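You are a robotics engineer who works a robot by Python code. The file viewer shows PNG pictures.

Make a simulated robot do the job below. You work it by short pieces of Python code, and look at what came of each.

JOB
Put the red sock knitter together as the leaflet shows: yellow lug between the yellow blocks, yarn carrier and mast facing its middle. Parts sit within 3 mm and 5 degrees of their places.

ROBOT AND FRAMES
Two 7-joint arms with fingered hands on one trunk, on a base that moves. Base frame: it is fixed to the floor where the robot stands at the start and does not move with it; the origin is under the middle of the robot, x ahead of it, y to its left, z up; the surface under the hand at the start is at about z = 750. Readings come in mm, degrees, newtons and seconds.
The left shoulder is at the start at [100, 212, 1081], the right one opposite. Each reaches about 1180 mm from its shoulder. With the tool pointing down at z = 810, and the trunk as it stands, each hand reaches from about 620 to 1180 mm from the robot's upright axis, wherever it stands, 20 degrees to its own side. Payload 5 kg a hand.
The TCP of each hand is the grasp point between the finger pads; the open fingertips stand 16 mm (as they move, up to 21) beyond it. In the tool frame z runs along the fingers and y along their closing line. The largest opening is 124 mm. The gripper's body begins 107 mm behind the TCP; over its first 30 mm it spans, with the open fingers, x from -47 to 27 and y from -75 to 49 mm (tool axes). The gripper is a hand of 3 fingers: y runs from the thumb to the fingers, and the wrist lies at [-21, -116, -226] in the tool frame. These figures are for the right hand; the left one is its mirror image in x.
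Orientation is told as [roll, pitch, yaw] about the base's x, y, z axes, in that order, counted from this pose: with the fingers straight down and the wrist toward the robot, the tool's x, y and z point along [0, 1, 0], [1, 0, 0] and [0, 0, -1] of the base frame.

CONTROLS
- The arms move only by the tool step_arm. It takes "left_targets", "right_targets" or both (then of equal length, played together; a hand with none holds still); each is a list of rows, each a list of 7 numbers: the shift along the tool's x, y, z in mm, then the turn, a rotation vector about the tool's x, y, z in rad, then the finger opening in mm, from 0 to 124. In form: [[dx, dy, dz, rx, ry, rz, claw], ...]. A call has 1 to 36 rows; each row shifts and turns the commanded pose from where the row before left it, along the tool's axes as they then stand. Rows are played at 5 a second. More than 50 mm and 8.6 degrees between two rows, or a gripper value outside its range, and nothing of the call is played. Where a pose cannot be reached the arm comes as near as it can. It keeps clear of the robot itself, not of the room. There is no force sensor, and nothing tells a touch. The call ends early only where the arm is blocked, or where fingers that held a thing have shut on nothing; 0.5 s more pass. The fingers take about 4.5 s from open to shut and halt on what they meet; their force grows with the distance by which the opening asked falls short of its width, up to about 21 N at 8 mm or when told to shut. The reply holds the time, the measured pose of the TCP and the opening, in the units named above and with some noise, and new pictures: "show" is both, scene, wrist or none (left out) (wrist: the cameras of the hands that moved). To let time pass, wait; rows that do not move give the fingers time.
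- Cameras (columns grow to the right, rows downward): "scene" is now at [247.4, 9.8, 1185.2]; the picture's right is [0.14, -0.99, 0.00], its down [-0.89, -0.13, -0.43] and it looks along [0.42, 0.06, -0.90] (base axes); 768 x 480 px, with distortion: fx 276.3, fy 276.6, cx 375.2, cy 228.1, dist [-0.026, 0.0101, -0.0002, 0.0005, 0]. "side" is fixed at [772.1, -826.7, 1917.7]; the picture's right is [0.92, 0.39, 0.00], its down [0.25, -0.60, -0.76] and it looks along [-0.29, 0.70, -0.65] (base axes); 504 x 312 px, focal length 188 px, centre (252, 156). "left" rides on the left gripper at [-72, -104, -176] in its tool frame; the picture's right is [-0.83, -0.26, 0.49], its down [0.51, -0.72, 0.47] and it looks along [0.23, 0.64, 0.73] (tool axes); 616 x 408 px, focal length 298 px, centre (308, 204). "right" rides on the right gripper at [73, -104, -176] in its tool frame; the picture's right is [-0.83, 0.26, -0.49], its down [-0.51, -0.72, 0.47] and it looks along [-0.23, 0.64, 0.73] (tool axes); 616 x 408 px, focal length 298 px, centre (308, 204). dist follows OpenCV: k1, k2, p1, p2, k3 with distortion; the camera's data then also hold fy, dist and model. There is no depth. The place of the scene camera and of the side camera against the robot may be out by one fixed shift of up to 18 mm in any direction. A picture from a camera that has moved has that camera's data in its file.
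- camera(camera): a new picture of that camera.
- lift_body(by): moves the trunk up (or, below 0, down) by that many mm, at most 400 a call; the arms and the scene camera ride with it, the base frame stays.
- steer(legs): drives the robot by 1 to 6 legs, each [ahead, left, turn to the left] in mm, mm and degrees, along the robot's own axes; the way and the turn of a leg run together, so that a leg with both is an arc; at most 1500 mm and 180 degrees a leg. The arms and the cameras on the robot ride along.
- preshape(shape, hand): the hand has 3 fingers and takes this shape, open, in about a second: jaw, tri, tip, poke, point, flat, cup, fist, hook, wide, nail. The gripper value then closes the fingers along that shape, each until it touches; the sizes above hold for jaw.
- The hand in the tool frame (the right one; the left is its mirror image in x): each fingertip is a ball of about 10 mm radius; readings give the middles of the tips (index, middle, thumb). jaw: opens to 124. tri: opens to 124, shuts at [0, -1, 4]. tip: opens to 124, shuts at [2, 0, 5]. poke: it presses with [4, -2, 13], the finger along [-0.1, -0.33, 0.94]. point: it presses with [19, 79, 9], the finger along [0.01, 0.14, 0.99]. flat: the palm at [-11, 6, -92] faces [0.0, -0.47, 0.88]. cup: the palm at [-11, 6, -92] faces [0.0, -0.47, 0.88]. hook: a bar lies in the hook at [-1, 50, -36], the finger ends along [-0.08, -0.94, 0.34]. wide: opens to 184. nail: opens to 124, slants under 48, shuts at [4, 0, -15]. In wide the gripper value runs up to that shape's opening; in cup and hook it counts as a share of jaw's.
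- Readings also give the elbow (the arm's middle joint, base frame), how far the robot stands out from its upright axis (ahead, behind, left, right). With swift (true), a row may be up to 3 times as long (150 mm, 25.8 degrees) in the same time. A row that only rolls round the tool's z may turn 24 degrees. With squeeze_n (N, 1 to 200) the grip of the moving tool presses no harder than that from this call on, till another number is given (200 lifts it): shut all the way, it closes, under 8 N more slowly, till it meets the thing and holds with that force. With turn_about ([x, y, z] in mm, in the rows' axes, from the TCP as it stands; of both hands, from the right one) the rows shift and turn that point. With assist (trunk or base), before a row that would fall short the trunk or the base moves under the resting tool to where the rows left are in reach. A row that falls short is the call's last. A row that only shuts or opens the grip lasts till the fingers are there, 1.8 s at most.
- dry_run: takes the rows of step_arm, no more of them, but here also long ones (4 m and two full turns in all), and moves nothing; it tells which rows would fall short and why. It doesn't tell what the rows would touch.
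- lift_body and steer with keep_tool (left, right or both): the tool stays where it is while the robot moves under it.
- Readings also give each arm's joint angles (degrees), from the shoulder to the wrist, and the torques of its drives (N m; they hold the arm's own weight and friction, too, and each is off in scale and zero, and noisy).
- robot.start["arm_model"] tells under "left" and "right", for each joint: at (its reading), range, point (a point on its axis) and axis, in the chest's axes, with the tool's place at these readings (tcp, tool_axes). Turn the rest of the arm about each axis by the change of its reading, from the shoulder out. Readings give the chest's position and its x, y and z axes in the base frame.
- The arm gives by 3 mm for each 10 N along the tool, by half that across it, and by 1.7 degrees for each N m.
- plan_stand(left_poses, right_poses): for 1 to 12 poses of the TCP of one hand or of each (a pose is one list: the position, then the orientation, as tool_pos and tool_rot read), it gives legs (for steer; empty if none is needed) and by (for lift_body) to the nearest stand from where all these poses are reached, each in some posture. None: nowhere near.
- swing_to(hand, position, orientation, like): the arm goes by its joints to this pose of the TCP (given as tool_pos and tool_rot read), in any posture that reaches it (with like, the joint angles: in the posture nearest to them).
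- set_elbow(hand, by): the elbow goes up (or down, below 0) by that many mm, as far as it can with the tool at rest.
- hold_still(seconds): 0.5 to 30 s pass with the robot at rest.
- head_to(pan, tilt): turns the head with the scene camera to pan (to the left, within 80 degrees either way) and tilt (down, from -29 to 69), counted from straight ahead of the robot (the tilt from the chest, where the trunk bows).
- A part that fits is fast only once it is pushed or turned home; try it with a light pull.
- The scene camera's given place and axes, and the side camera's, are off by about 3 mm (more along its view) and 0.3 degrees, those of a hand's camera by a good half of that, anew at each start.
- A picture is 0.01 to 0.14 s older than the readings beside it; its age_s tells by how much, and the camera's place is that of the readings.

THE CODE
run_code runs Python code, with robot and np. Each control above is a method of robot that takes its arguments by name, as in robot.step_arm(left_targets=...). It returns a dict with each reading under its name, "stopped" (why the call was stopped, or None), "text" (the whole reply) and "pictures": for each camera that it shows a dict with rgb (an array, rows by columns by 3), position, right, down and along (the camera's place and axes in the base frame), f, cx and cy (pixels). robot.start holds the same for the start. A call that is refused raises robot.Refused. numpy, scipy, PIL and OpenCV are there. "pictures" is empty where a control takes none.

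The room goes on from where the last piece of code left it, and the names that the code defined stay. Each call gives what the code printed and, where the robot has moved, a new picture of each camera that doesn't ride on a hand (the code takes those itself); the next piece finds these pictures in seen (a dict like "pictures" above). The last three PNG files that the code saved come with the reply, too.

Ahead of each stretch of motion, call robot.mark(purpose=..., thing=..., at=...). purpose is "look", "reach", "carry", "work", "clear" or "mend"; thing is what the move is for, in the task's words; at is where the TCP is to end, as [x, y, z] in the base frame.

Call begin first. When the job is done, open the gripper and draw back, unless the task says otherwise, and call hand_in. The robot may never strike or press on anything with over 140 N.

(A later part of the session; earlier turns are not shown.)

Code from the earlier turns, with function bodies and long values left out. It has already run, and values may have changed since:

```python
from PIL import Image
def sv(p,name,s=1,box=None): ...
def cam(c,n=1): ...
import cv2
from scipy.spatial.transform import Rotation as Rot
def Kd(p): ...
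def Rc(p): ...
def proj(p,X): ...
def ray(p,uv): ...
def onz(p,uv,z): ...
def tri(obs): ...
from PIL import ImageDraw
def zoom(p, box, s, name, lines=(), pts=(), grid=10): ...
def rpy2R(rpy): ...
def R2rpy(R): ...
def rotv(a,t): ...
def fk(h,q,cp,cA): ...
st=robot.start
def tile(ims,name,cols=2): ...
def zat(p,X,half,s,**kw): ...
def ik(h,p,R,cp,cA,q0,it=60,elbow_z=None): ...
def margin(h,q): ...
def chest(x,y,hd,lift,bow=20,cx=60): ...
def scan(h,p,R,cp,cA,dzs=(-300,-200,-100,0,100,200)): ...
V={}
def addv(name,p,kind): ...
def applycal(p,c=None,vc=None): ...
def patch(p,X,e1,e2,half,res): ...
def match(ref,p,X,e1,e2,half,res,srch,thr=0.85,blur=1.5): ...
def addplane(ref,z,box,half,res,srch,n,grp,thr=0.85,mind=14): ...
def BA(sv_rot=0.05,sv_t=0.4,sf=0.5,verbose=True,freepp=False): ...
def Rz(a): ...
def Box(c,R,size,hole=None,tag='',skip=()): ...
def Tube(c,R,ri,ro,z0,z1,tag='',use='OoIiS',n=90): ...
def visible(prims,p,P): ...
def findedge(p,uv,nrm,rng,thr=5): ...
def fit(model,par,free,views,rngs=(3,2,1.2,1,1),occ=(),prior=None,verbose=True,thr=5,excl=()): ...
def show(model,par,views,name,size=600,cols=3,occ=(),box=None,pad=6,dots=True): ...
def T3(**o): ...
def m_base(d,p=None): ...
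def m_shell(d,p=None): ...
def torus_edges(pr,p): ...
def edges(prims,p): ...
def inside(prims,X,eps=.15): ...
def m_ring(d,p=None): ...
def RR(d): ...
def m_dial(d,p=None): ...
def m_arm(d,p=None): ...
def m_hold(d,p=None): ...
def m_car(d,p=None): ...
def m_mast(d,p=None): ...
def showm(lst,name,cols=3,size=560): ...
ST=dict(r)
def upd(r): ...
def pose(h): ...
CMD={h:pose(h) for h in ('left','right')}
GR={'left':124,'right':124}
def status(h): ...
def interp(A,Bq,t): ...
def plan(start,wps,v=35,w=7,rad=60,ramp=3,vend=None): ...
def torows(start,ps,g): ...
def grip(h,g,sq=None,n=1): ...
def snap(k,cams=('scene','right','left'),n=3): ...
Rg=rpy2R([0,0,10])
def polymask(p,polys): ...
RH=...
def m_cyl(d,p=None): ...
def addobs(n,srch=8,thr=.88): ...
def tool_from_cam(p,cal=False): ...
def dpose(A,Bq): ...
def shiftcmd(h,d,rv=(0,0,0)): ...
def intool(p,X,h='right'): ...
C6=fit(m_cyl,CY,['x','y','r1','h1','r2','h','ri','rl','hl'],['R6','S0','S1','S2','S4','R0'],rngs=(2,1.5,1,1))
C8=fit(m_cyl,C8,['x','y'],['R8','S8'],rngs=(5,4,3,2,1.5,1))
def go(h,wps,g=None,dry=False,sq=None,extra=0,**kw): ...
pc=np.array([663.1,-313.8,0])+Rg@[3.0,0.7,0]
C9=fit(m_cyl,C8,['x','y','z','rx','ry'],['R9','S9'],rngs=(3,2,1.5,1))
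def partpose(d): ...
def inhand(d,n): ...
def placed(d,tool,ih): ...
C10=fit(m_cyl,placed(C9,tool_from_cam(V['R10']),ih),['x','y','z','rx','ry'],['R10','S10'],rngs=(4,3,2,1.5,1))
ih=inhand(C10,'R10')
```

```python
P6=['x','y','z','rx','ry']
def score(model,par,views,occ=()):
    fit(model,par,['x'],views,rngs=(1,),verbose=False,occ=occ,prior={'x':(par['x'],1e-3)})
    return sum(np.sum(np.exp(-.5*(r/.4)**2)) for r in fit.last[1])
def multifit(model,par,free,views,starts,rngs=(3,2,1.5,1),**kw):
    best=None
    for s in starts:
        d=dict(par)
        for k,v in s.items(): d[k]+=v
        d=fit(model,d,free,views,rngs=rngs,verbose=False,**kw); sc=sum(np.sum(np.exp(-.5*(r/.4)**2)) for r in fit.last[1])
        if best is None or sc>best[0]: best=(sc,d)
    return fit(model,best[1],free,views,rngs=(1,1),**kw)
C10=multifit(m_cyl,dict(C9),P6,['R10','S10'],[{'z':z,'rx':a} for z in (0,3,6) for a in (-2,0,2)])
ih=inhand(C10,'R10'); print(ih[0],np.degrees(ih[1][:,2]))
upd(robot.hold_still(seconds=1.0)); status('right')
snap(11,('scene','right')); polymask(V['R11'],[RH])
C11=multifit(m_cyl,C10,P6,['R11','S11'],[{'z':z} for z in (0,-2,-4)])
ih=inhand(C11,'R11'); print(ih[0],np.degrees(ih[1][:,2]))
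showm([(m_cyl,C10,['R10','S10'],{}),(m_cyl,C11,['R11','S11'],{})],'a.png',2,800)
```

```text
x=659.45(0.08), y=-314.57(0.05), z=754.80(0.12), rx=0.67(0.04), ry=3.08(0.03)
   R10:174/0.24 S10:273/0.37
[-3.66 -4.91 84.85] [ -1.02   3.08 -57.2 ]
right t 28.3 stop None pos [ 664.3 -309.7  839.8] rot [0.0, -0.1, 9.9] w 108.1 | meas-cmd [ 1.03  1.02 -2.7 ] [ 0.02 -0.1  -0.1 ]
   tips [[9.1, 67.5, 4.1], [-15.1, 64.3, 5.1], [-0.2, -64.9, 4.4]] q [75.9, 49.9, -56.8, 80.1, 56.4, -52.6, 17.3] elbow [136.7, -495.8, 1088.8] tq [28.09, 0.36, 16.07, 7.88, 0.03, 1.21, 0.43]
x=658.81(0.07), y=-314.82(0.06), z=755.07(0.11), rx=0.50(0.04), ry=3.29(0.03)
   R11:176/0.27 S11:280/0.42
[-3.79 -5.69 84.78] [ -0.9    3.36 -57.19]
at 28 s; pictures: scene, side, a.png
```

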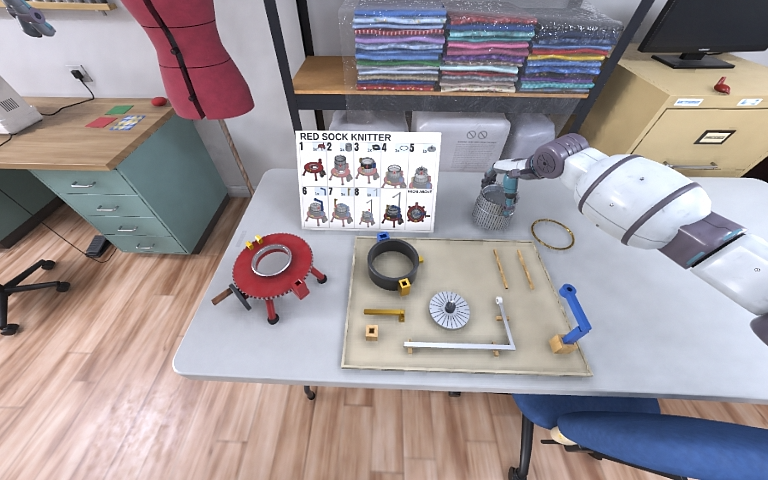

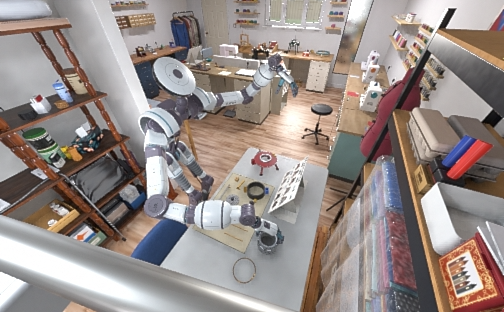

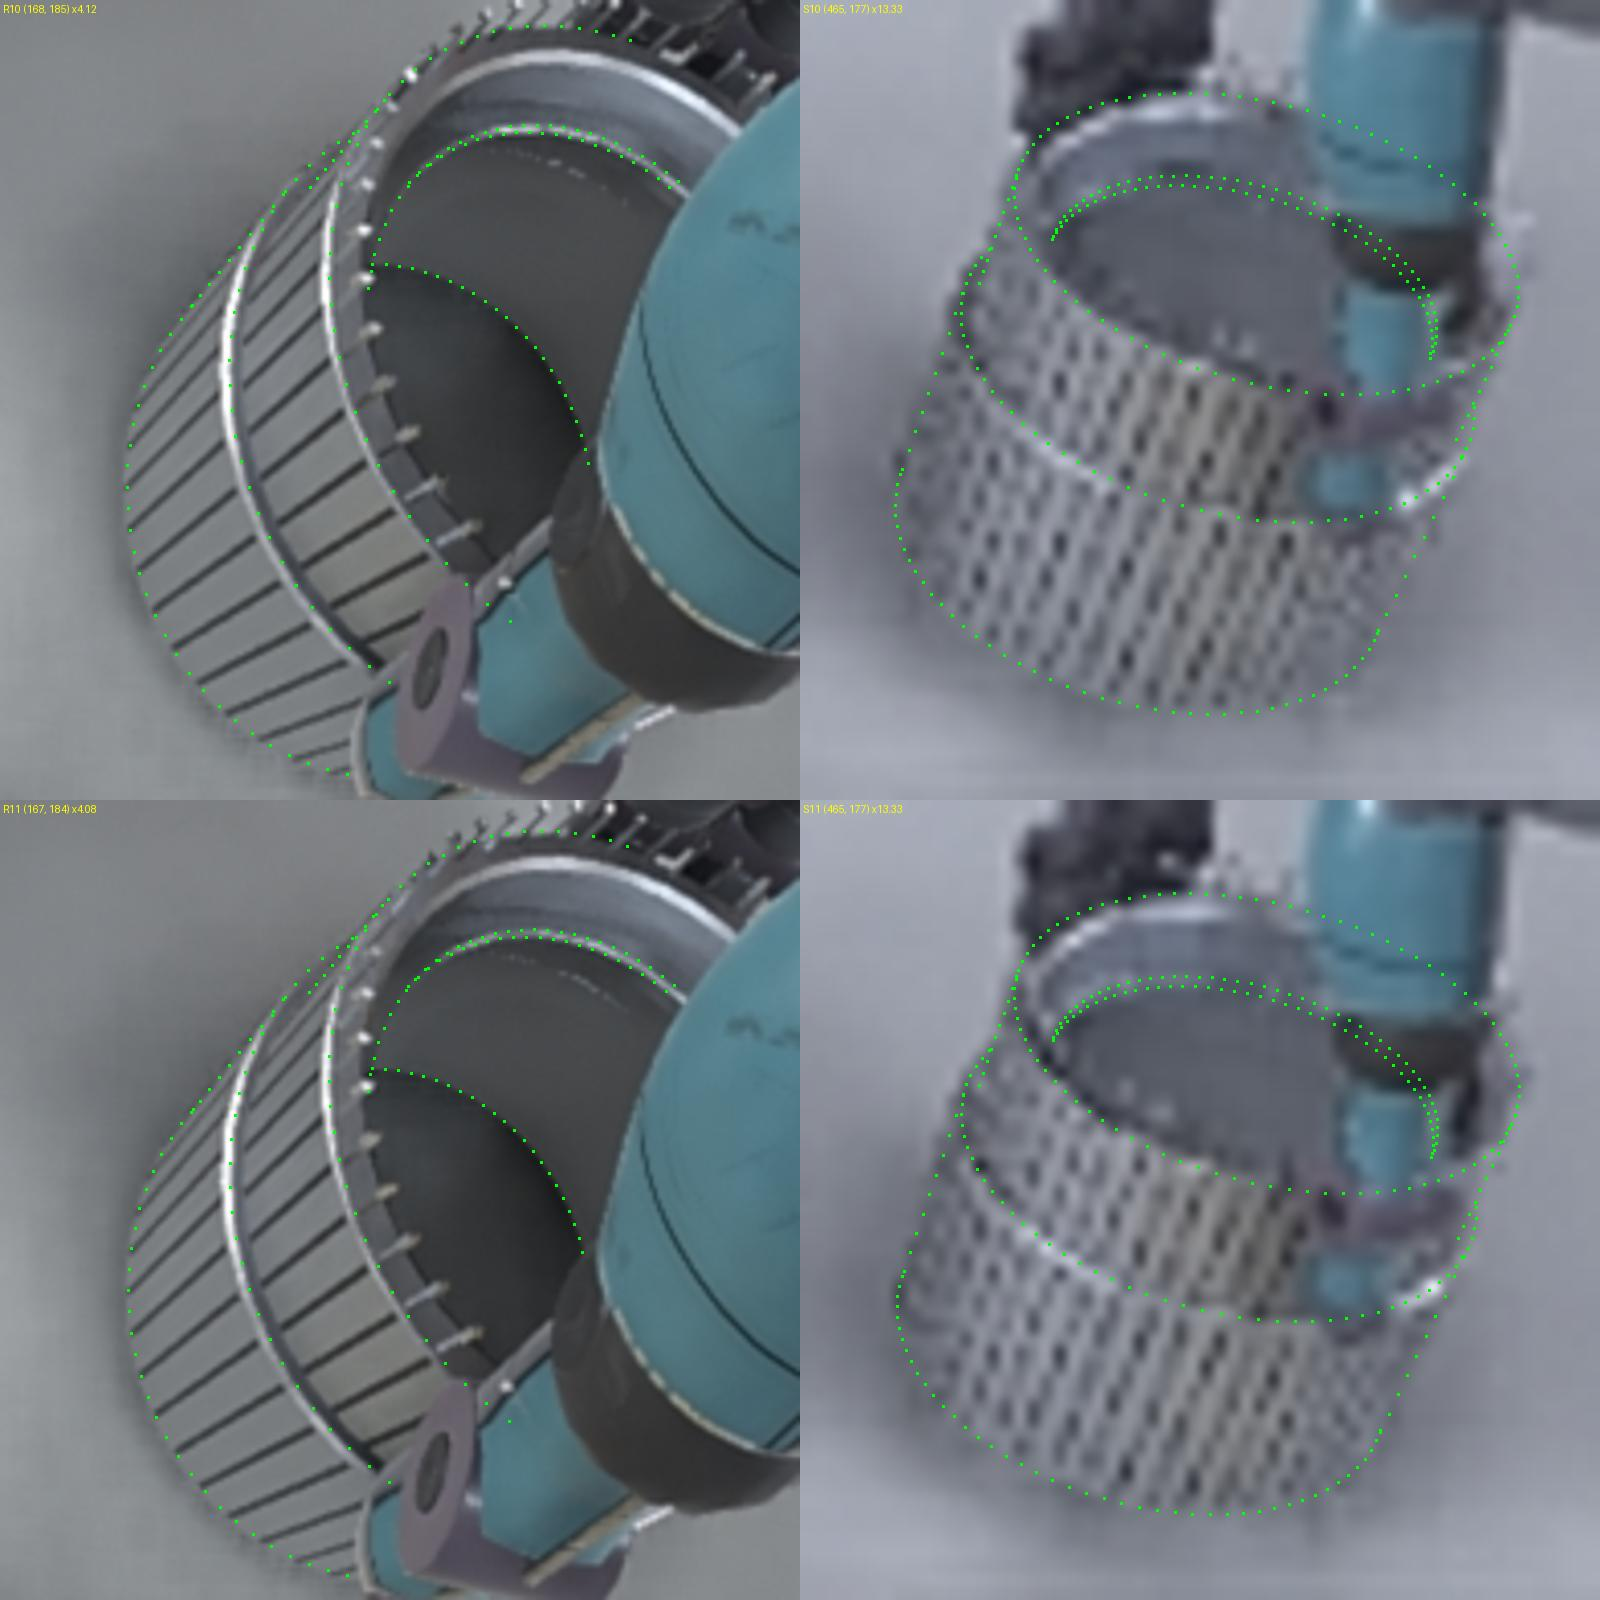

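```python
def rect(p,X,e1,e2,hw,hh,res):
    A,Bq=np.meshgrid(np.arange(-hw,hw+1e-6,res),np.arange(-hh,hh+1e-6,res))
    uv=proj(p,X+A.reshape(-1,1)*e1+Bq.reshape(-1,1)*e2).astype(np.float32).reshape(*A.shape,2)
    return Image.fromarray(cv2.remap(p['rgb'],uv[...,0],uv[...,1],cv2.INTER_CUBIC))
def toolview(p,tool,x,tips=None,hw=100,zc=-45,hh=70,res=.22):
    t,R=tool; im=rect(p,t+R@[x,0,zc],R[:,1],R[:,2],hw,hh,res); d=ImageDraw.Draw(im)
    for y in range(-hw,hw+1,10):
        for z in range(-110,31,10):
            u,v=(y+hw)/res,(z-zc+hh)/res; d.ellipse([u-1,v-1,u+1,v+1],fill=(255,255,0))
            if y==0: d.text((u+3,v-5),str(z),fill=(255,0,0))
        d.text((u-8,2),str(y),fill=(255,0,0))
    if tips is not None:
        for q in tips:
            u,v=(q[1]+hw)/res,(q[2]-zc+hh)/res; r_=10/res; d.ellipse([u-r_,v-r_,u+r_,v+r_],outline=(0,255,0))
    return im
tl=(np.array(st['left_tool_pos']),rpy2R([0,0,0]))
snap(11,('left',))
tile([toolview(V['S1'],tl,-12,st['left_fingertips']),toolview(V['L0'],tool_from_cam(V['L0']),-9,st['left_fingertips']),toolview(V['R8'],tool_from_cam(V['R8']),9,V['R8']['tips']['right']),toolview(V['R11'],tool_from_cam(V['R11']),9,V['R11']['tips']['right'])],'a.png')
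```

```text
at 28 s; pictures: a.png
```

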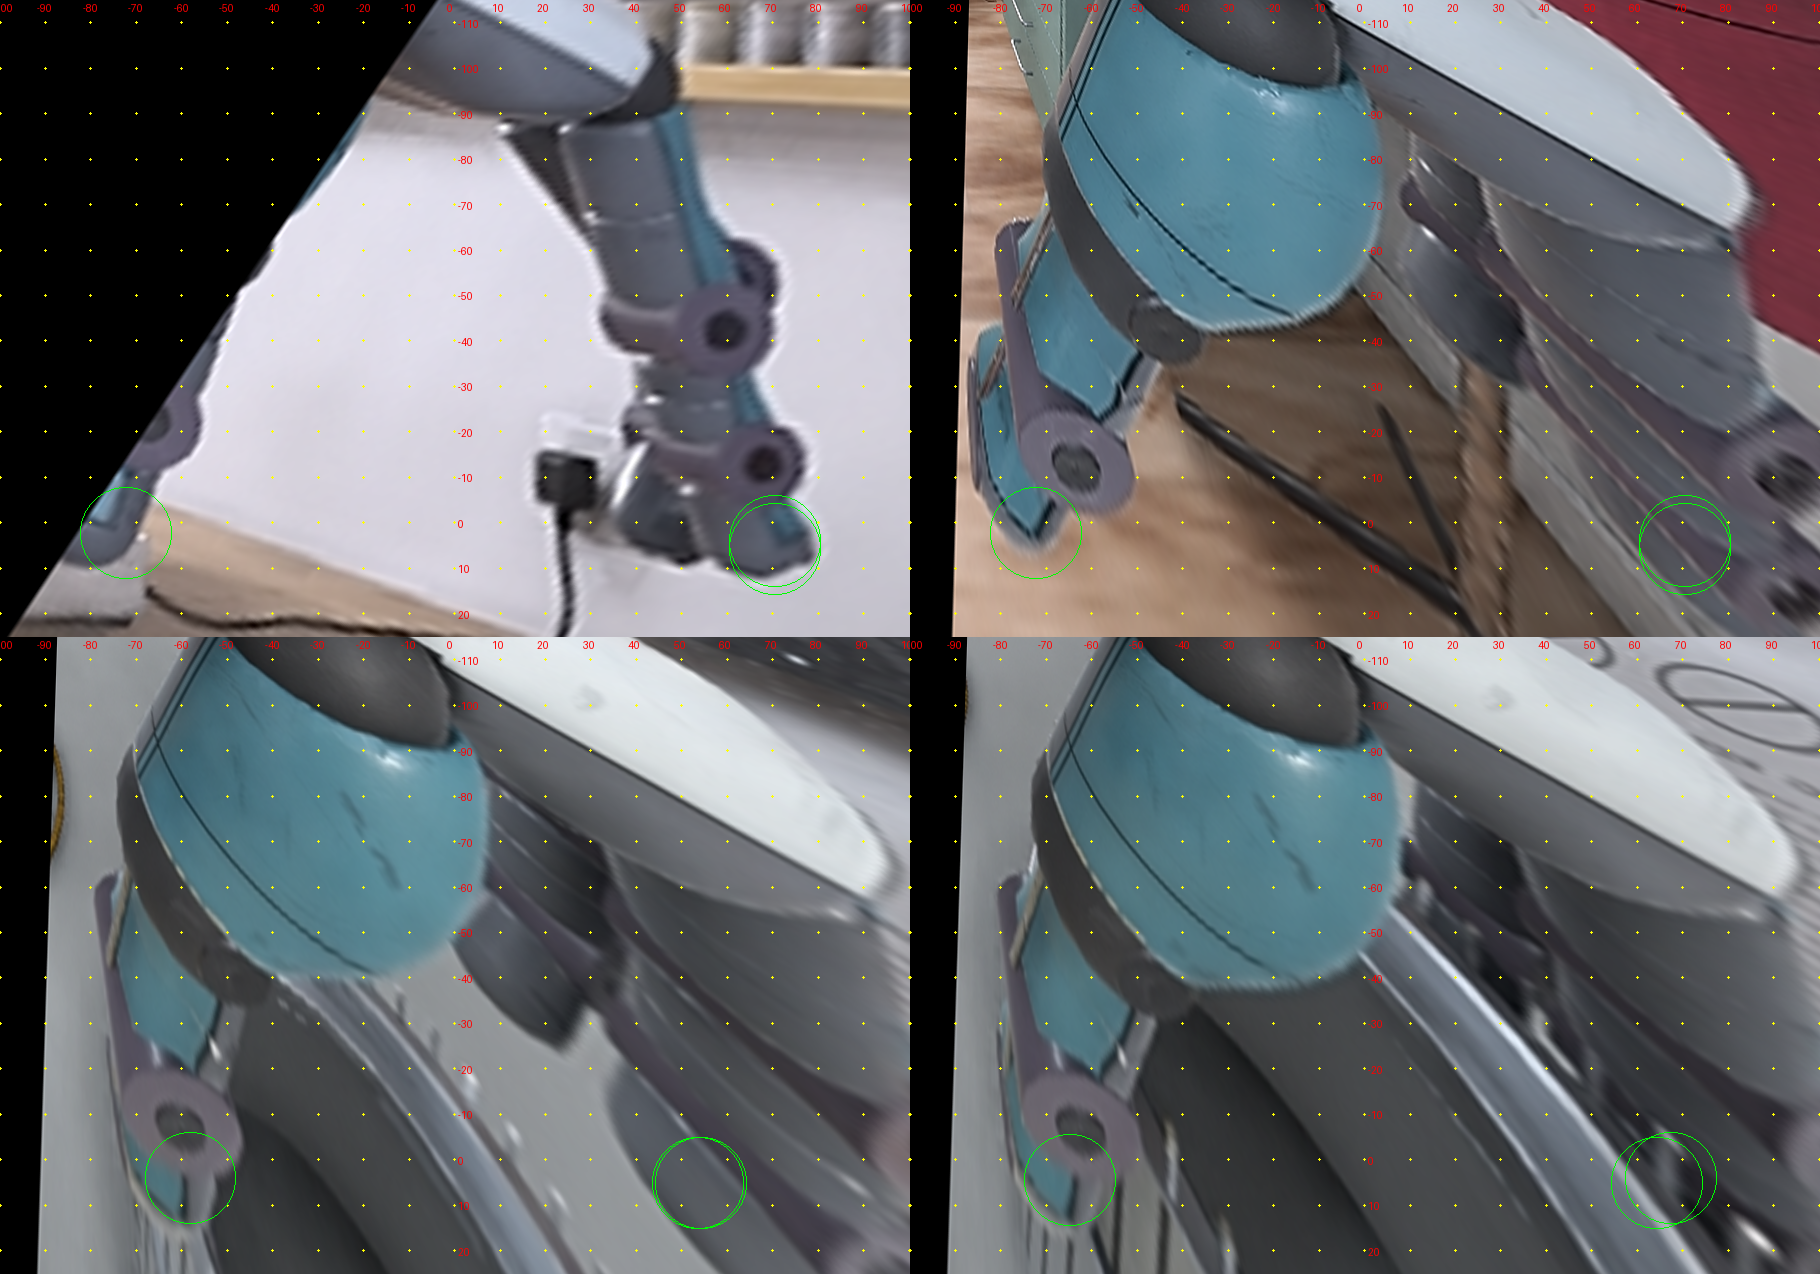

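```python
robot.mark(purpose="mend",thing="needle cylinder",at=[609,-320,809])
p0=CMD['right'][0].copy()
go('right',[(p0+[0,0,-9],Rg)],v=5,ramp=1)
grip('right',130)
pc2=np.array([662.5,-314.3,0])-Rg@[-4,54.5,0]
ps=plan(CMD['right'],[([p0[0],p0[1],885],Rg),(pc2+[0,0,885],Rg)],v=11,ramp=1,rad=10)
gs=[130 if q[0][2]<872 else 40 for q in ps]+[40]*8
go('right',[([p0[0],p0[1],885],Rg),(pc2+[0,0,885],Rg)],v=11,ramp=1,rad=10,g=gs,extra=8)
snap(12,('scene','right')); polymask(V['R12'],[RH])
C12=multifit(m_cyl,C8,['x','y'],['R12','S12'],[{},{'x':-3},{'x':3}])
print(dpose(tool_from_cam(V['R12']),CMD['right']))
showm([(m_cyl,C12,['R12','S12'],dict(pad=25))],'a.png',2,800)
```

```text
right t 29.4 stop None pos [ 663.9 -308.3  838.3] rot [0.1, -1.0, 10.0] w 109.0 | meas-cmd [0.63 2.42 4.8 ] [ 0.27 -0.97  0.  ]
   tips [[9.1, 67.5, 4.1], [-15.8, 64.4, 5.1], [1.5, -66.0, 2.7]] q [75.4, 49.9, -56.6, 80.2, 55.8, -51.6, 17.5] elbow [135.5, -499.0, 1091.0] tq [21.23, -0.22, 12.4, 3.05, -0.36, 0.54, 0.25]
right t 31.3 stop None pos [ 663.7 -310.5  833.3] rot [0.0, 0.0, 9.8] w 133.1 | meas-cmd [ 0.43  0.22 -0.2 ] [-0.   0.  -0.2]
   tips [[7.9, 77.4, 1.2], [-16.1, 73.7, 2.8], [-0.6, -74.9, -0.2]] q [75.6, 49.6, -56.8, 79.6, 56.3, -52.3, 17.1] elbow [134.8, -495.1, 1086.6] tq [25.66, -0.18, 13.83, 5.57, 0.08, 0.77, 0.27]
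right t 35.2 stop None pos [ 609.8 -319.1  886.1] rot [0.0, 0.0, 9.8] w 41.8 | meas-cmd [1.67 0.72 1.1 ] [ 0.   0.  -0.2]
   tips [[8.2, 29.8, 5.1], [-16.3, 30.0, 3.4], [-0.1, -30.4, 3.8]] q [74.6, 57.4, -55.4, 91.9, 57.1, -56.0, 22.1] elbow [92.3, -538.4, 1113.6] tq [21.73, 0.84, 14.51, 4.52, -0.06, 0.75, 0.33]
x=662.69(0.03), y=-315.43(0.03)
   R12:197/0.32 S12:294/0.40
(array([1.15, 1.06, 0.16]), array([-0.03, -0.02,  0.01]))
at 35 s; pictures: scene, side, a.png
```

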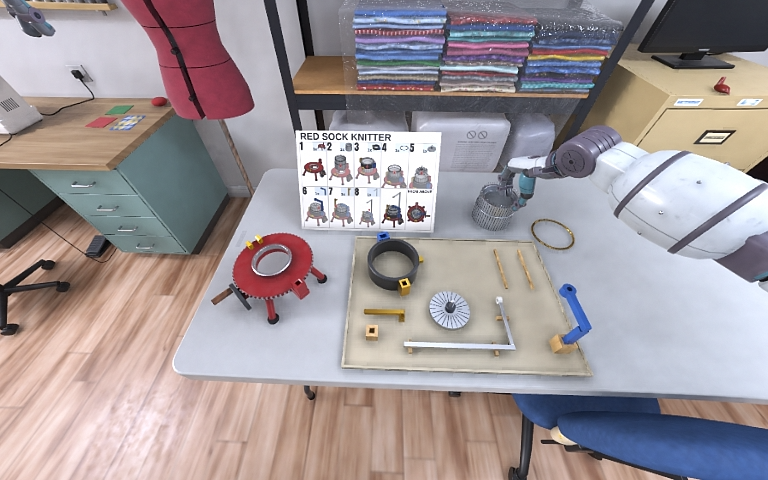

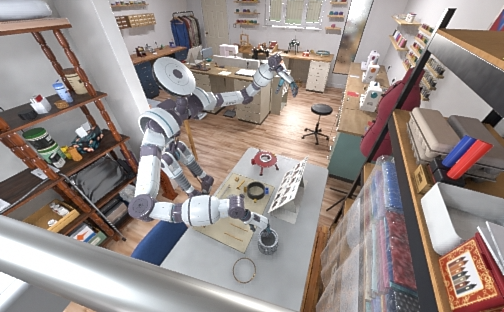

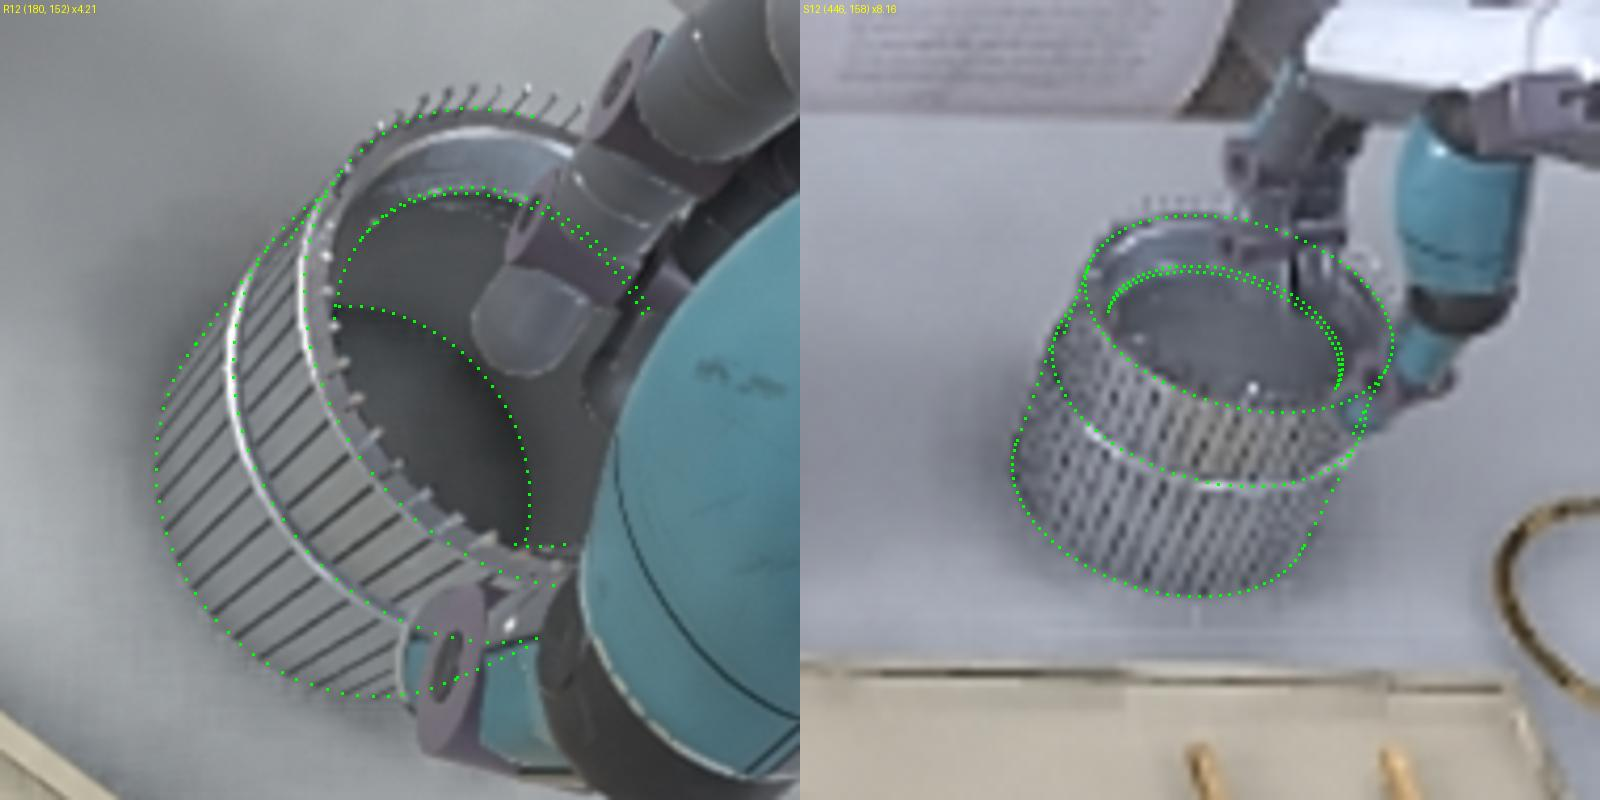

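```python
def ontool(p,uv,x):
    t,R=tool_from_cam(p,True); o=(p['position']-t)@R; v=ray(p,uv)[0]@R; return o+v*(x-o[0])/v[0]
print('DIP',ontool(V['R12'],(303,204.2),20.5),'PIP',ontool(V['R12'],(325.8,171.5),21.5),'thumb',ontool(V['R12'],(284.3,309),16.5))
shiftcmd('right',np.array([1.1,.7,.3]),(0,0,-.1))
pc2=np.array([662.7,-315.4,0])-Rg@[-3.5,54.0,0]
go('right',[(pc2+[0,0,870],Rg),(pc2+[0,0,809],Rg)],v=18,ramp=2,rad=10)
grip('right',0,sq=200,n=3)
snap(13,('scene','right')); polymask(V['R13'],[RH,[(330,155),(290,215),(290,245),(330,260)]])
C13=multifit(m_cyl,C12,P6,['R13','S13'],[{},{'x':-3},{'x':3},{'ry':-3,'z':3}])
print(dpose(tool_from_cam(V['R13']),CMD['right']))
ih=inhand(C13,'R13'); print(ih[0],np.degrees(ih[1][:,2]))
showm([(m_cyl,C13,['R13','S13'],dict(pad=25))],'a.png',2,800)
```

```text
DIP [20.5  41.73 -2.76] PIP [ 21.5   55.84 -31.41] thumb [ 16.5  -47.04 -24.99]
right t 37.1 stop None pos [ 608.5 -319.4  809.7] rot [0.0, 0.0, 9.8] w 41.5 | meas-cmd [-0.41  1.93  0.7 ] [ 0.   0.  -0.2]
   tips [[8.2, 29.8, 5.1], [-16.3, 30.0, 3.4], [-0.1, -30.4, 3.8]] q [70.6, 55.4, -57.2, 87.7, 54.3, -49.6, 21.9] elbow [91.9, -527.9, 1088.8] tq [20.45, 1.26, 14.98, 5.16, 0.03, 0.78, 0.2]
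right t 40.2 stop None pos [ 608.5 -321.7  807.1] rot [0.1, 0.0, 9.9] w 10.5 | meas-cmd [-0.41 -0.37 -1.9 ] [ 0.1   0.02 -0.1 ]
   tips [[8.1, 16.9, 4.1], [-15.1, 15.6, 3.3], [0.1, -9.4, 3.0]] q [70.5, 55.5, -57.2, 87.8, 54.4, -49.5, 21.8] elbow [91.9, -527.9, 1088.8] tq [23.45, 1.74, 15.36, 5.87, -0.29, 1.14, 0.43]
x=661.09(0.14), y=-317.62(0.08), z=750.37(0.12), rx=-2.36(0.06), ry=1.55(0.08)
   R13:113/0.31 S13:247/0.35
(array([-2.62,  0.26, -1.05]), array([ 0.07, -0.11,  0.05]))
[-6.21 54.44 57.68] [  2.1    2.06 -57.22]
at 40 s; pictures: scene, side, a.png
```

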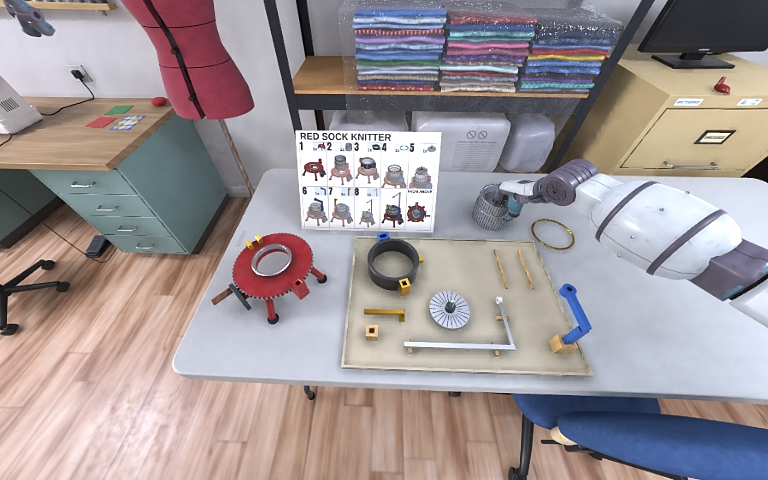

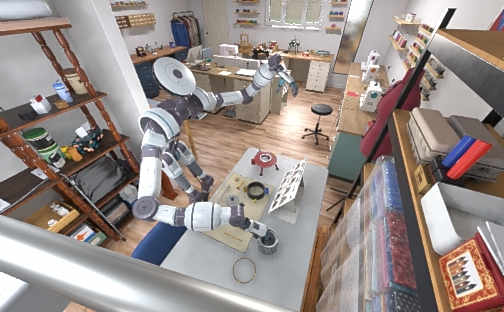

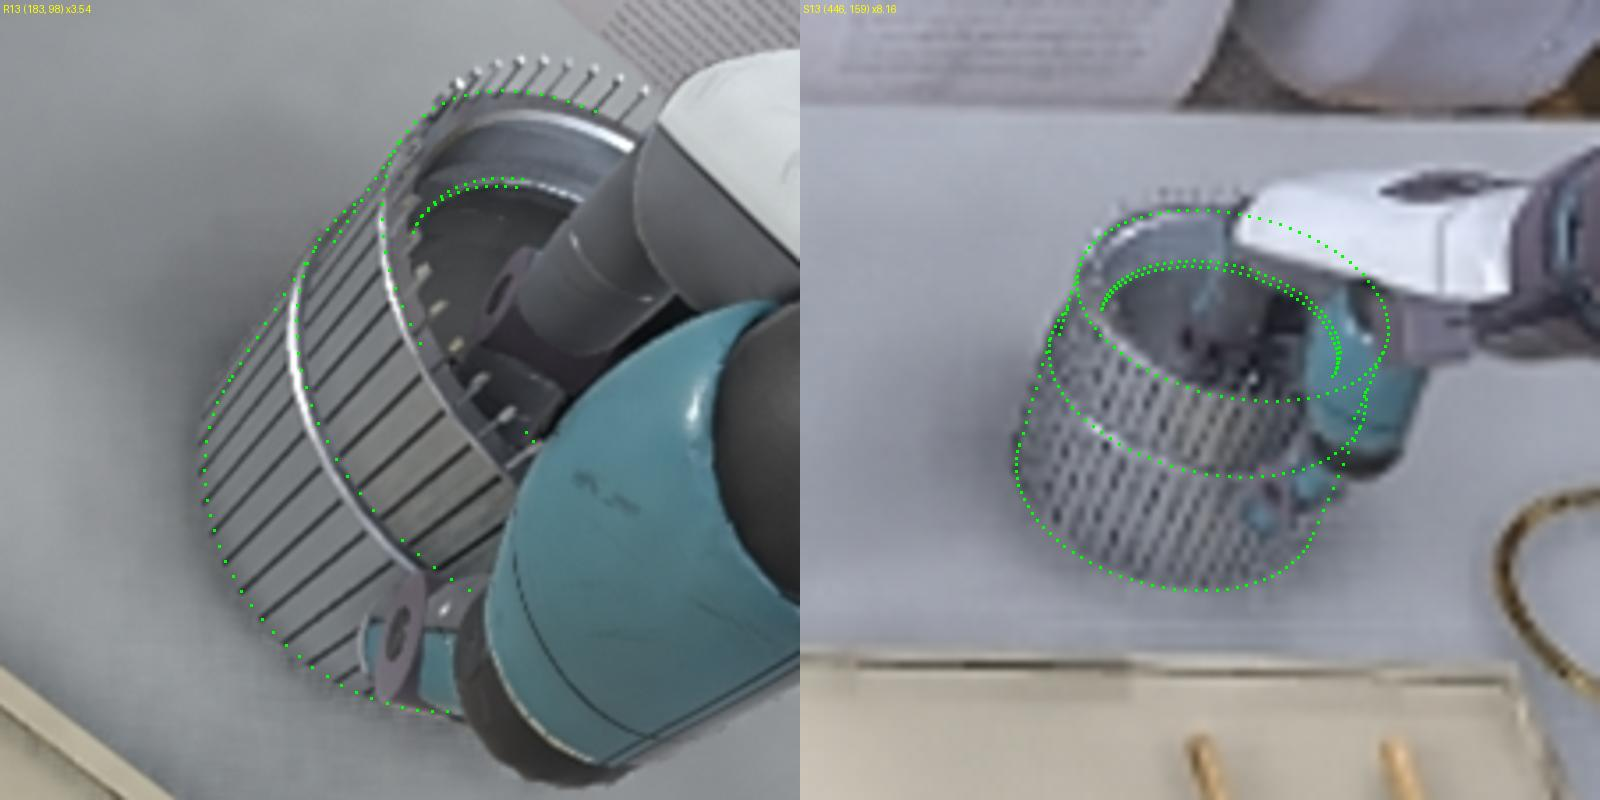

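```python
robot.mark(purpose="carry",thing="needle cylinder",at=[388,282,898])
go('right',[(CMD['right'][0]+[0,0,13],Rg)],v=5,ramp=1)
snap(14,('scene','right'))
RHC=[(616,160),(560,148),(480,138),(410,108),(376,115),(365,135),(325,168),(310,200),(335,222),(320,255),(300,257),(282,275),(285,300),(312,305),(330,322),(365,322),(440,280),(460,330),(530,385),(580,408),(616,408)]
polymask(V['R14'],[RHC]); polymask(V['R13'],[RHC])
SM=[(499,181),(540,178),(540,220),(512,222),(508,227),(496,228),(498,214),(507,210),(506,195),(499,191)]
polymask(V['S13'],[SM]); polymask(V['S14'],[np.array(SM)+[1,-3]])
C13=multifit(m_cyl,C12,P6,['R13','S13'],[{},{'x':-2},{'x':2},{'x':4},{'y':2},{'y':-2}])
C14=multifit(m_cyl,C13,P6,['R14','S14'],[{'z':10-a,'ry':a,'x':-a+dx} for a in (0,1.5,3,4.5,6) for dx in (-2,1)])
print(dpose(tool_from_cam(V['R14']),CMD['right']))
for d,n in ((C13,'R13'),(C14,'R14')): ih=inhand(d,n); print(ih[0],np.degrees(ih[1][:,2]))
showm([(m_cyl,C14,['R14','S14'],dict(pad=25))],'a.png',2,800)
```

```text
right t 41.5 stop None pos [ 609.3 -320.8  822. ] rot [0.2, 0.2, 9.9] w 9.6 | meas-cmd [0.39 0.53 0.  ] [ 0.16  0.23 -0.1 ]
   tips [[9.9, 17.8, 5.3], [-14.5, 16.8, 5.5], [-0.6, -8.1, 3.0]] q [71.2, 55.8, -56.7, 88.5, 54.9, -50.9, 21.9] elbow [91.8, -529.6, 1092.2] tq [24.28, 1.94, 15.54, 6.15, 0.0, 1.05, 0.31]
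x=661.36(0.18), y=-317.60(0.09), z=750.28(0.14), rx=-2.34(0.07), ry=1.36(0.08)
   R13:115/0.30 S13:182/0.34
x=659.30(0.13), y=-320.04(0.08), z=755.14(0.16), rx=-3.79(0.07), ry=7.26(0.06)
   R14:119/0.35 S14:167/0.41
(array([-0.28, -0.42,  1.3 ]), array([ 0.04,  0.03, -0.09]))
[-6.24 54.71 57.78] [  2.12   1.87 -57.23]
[-7.08 50.24 68.13] [  2.52   7.75 -56.71]
at 41 s; pictures: scene, side, a.png
```

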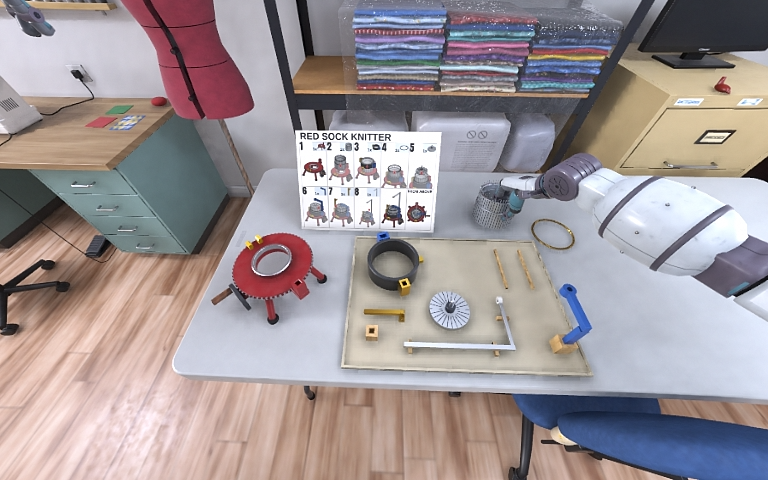

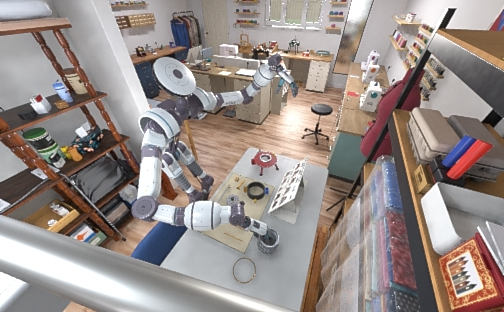

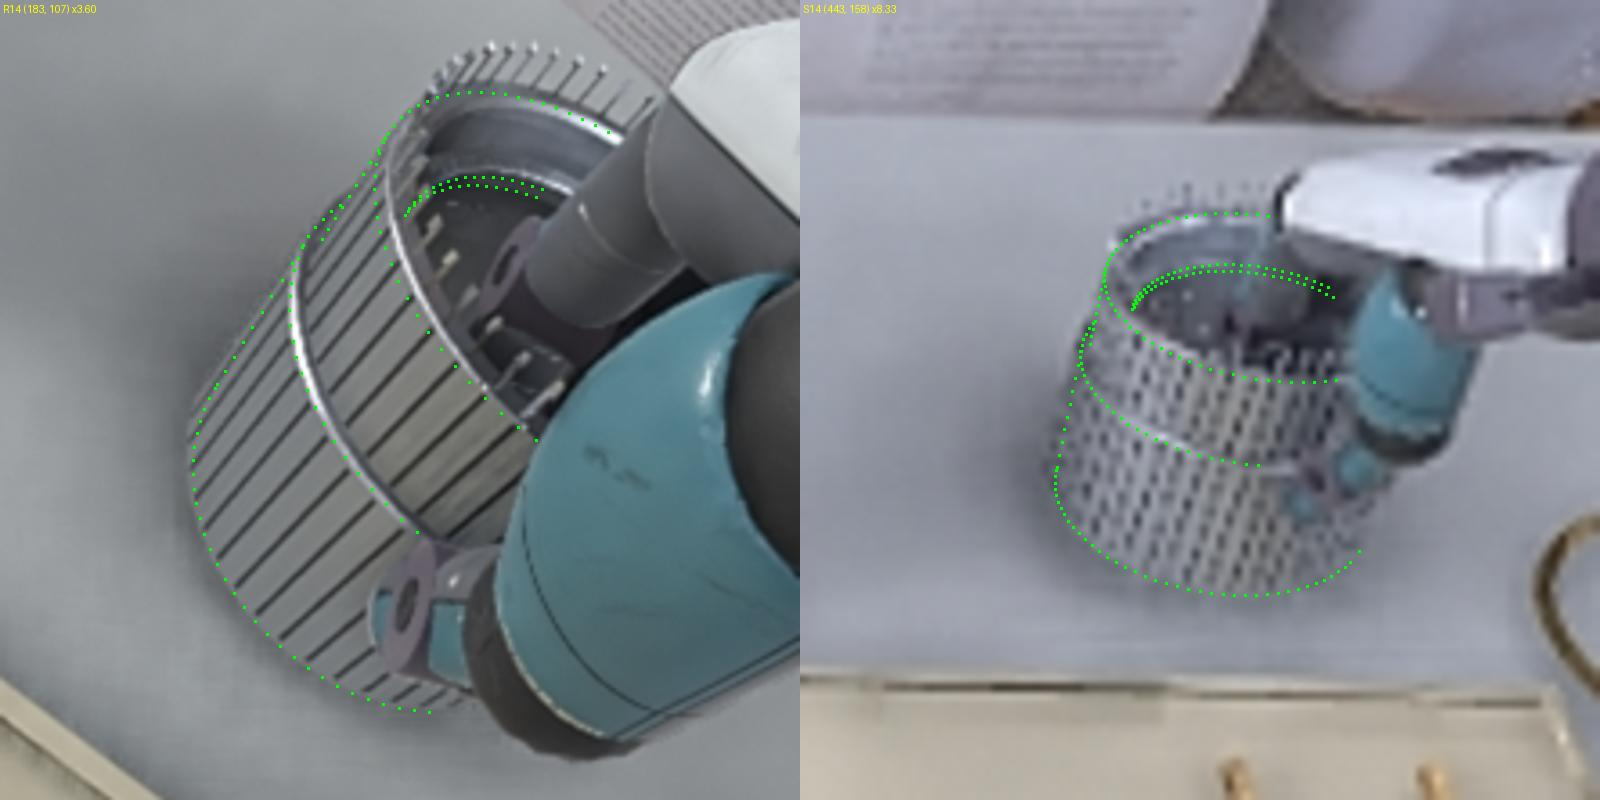

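```python
def about(P,piv,rv):
    Q=Rot.from_rotvec(np.radians(rv)).as_matrix(); return piv+Q@(P[0]-piv),Q@P[1]
t,R=CMD['right']
go('right',[about((t,R),t+R@[0,4,4],-18*R[:,0])],v=10,w=3,ramp=1)
snap(15,('scene','right')); polymask(V['R15'],[RHC])
print(dpose(tool_from_cam(V['R15']),CMD['right']))
tile([zoom(V['R15'],(170,100,420,350),4,None,grid=0),zoom(V['S15'],(450,160,550,260),9,None,grid=0)],'a.png')
```

```text
right t 43.6 stop None pos [ 609.2 -321.   819.9] rot [0.0, -17.3, 10.1] w 10.0 | meas-cmd [ 1.31  0.51 -0.67] [-0.12  0.69  0.1 ]
   tips [[8.9, 17.9, 4.1], [-15.8, 16.8, 4.7], [-1.1, -9.6, 3.2]] q [59.5, 59.5, -50.7, 94.9, 36.7, -32.4, 34.7] elbow [35.6, -549.1, 1076.7] tq [23.37, 6.33, 18.36, 9.1, -0.52, 1.99, 0.43]
(array([-0.65, -0.61, -2.39]), array([-0.11,  0.65,  0.06]))
at 44 s; pictures: scene, side, a.png
```

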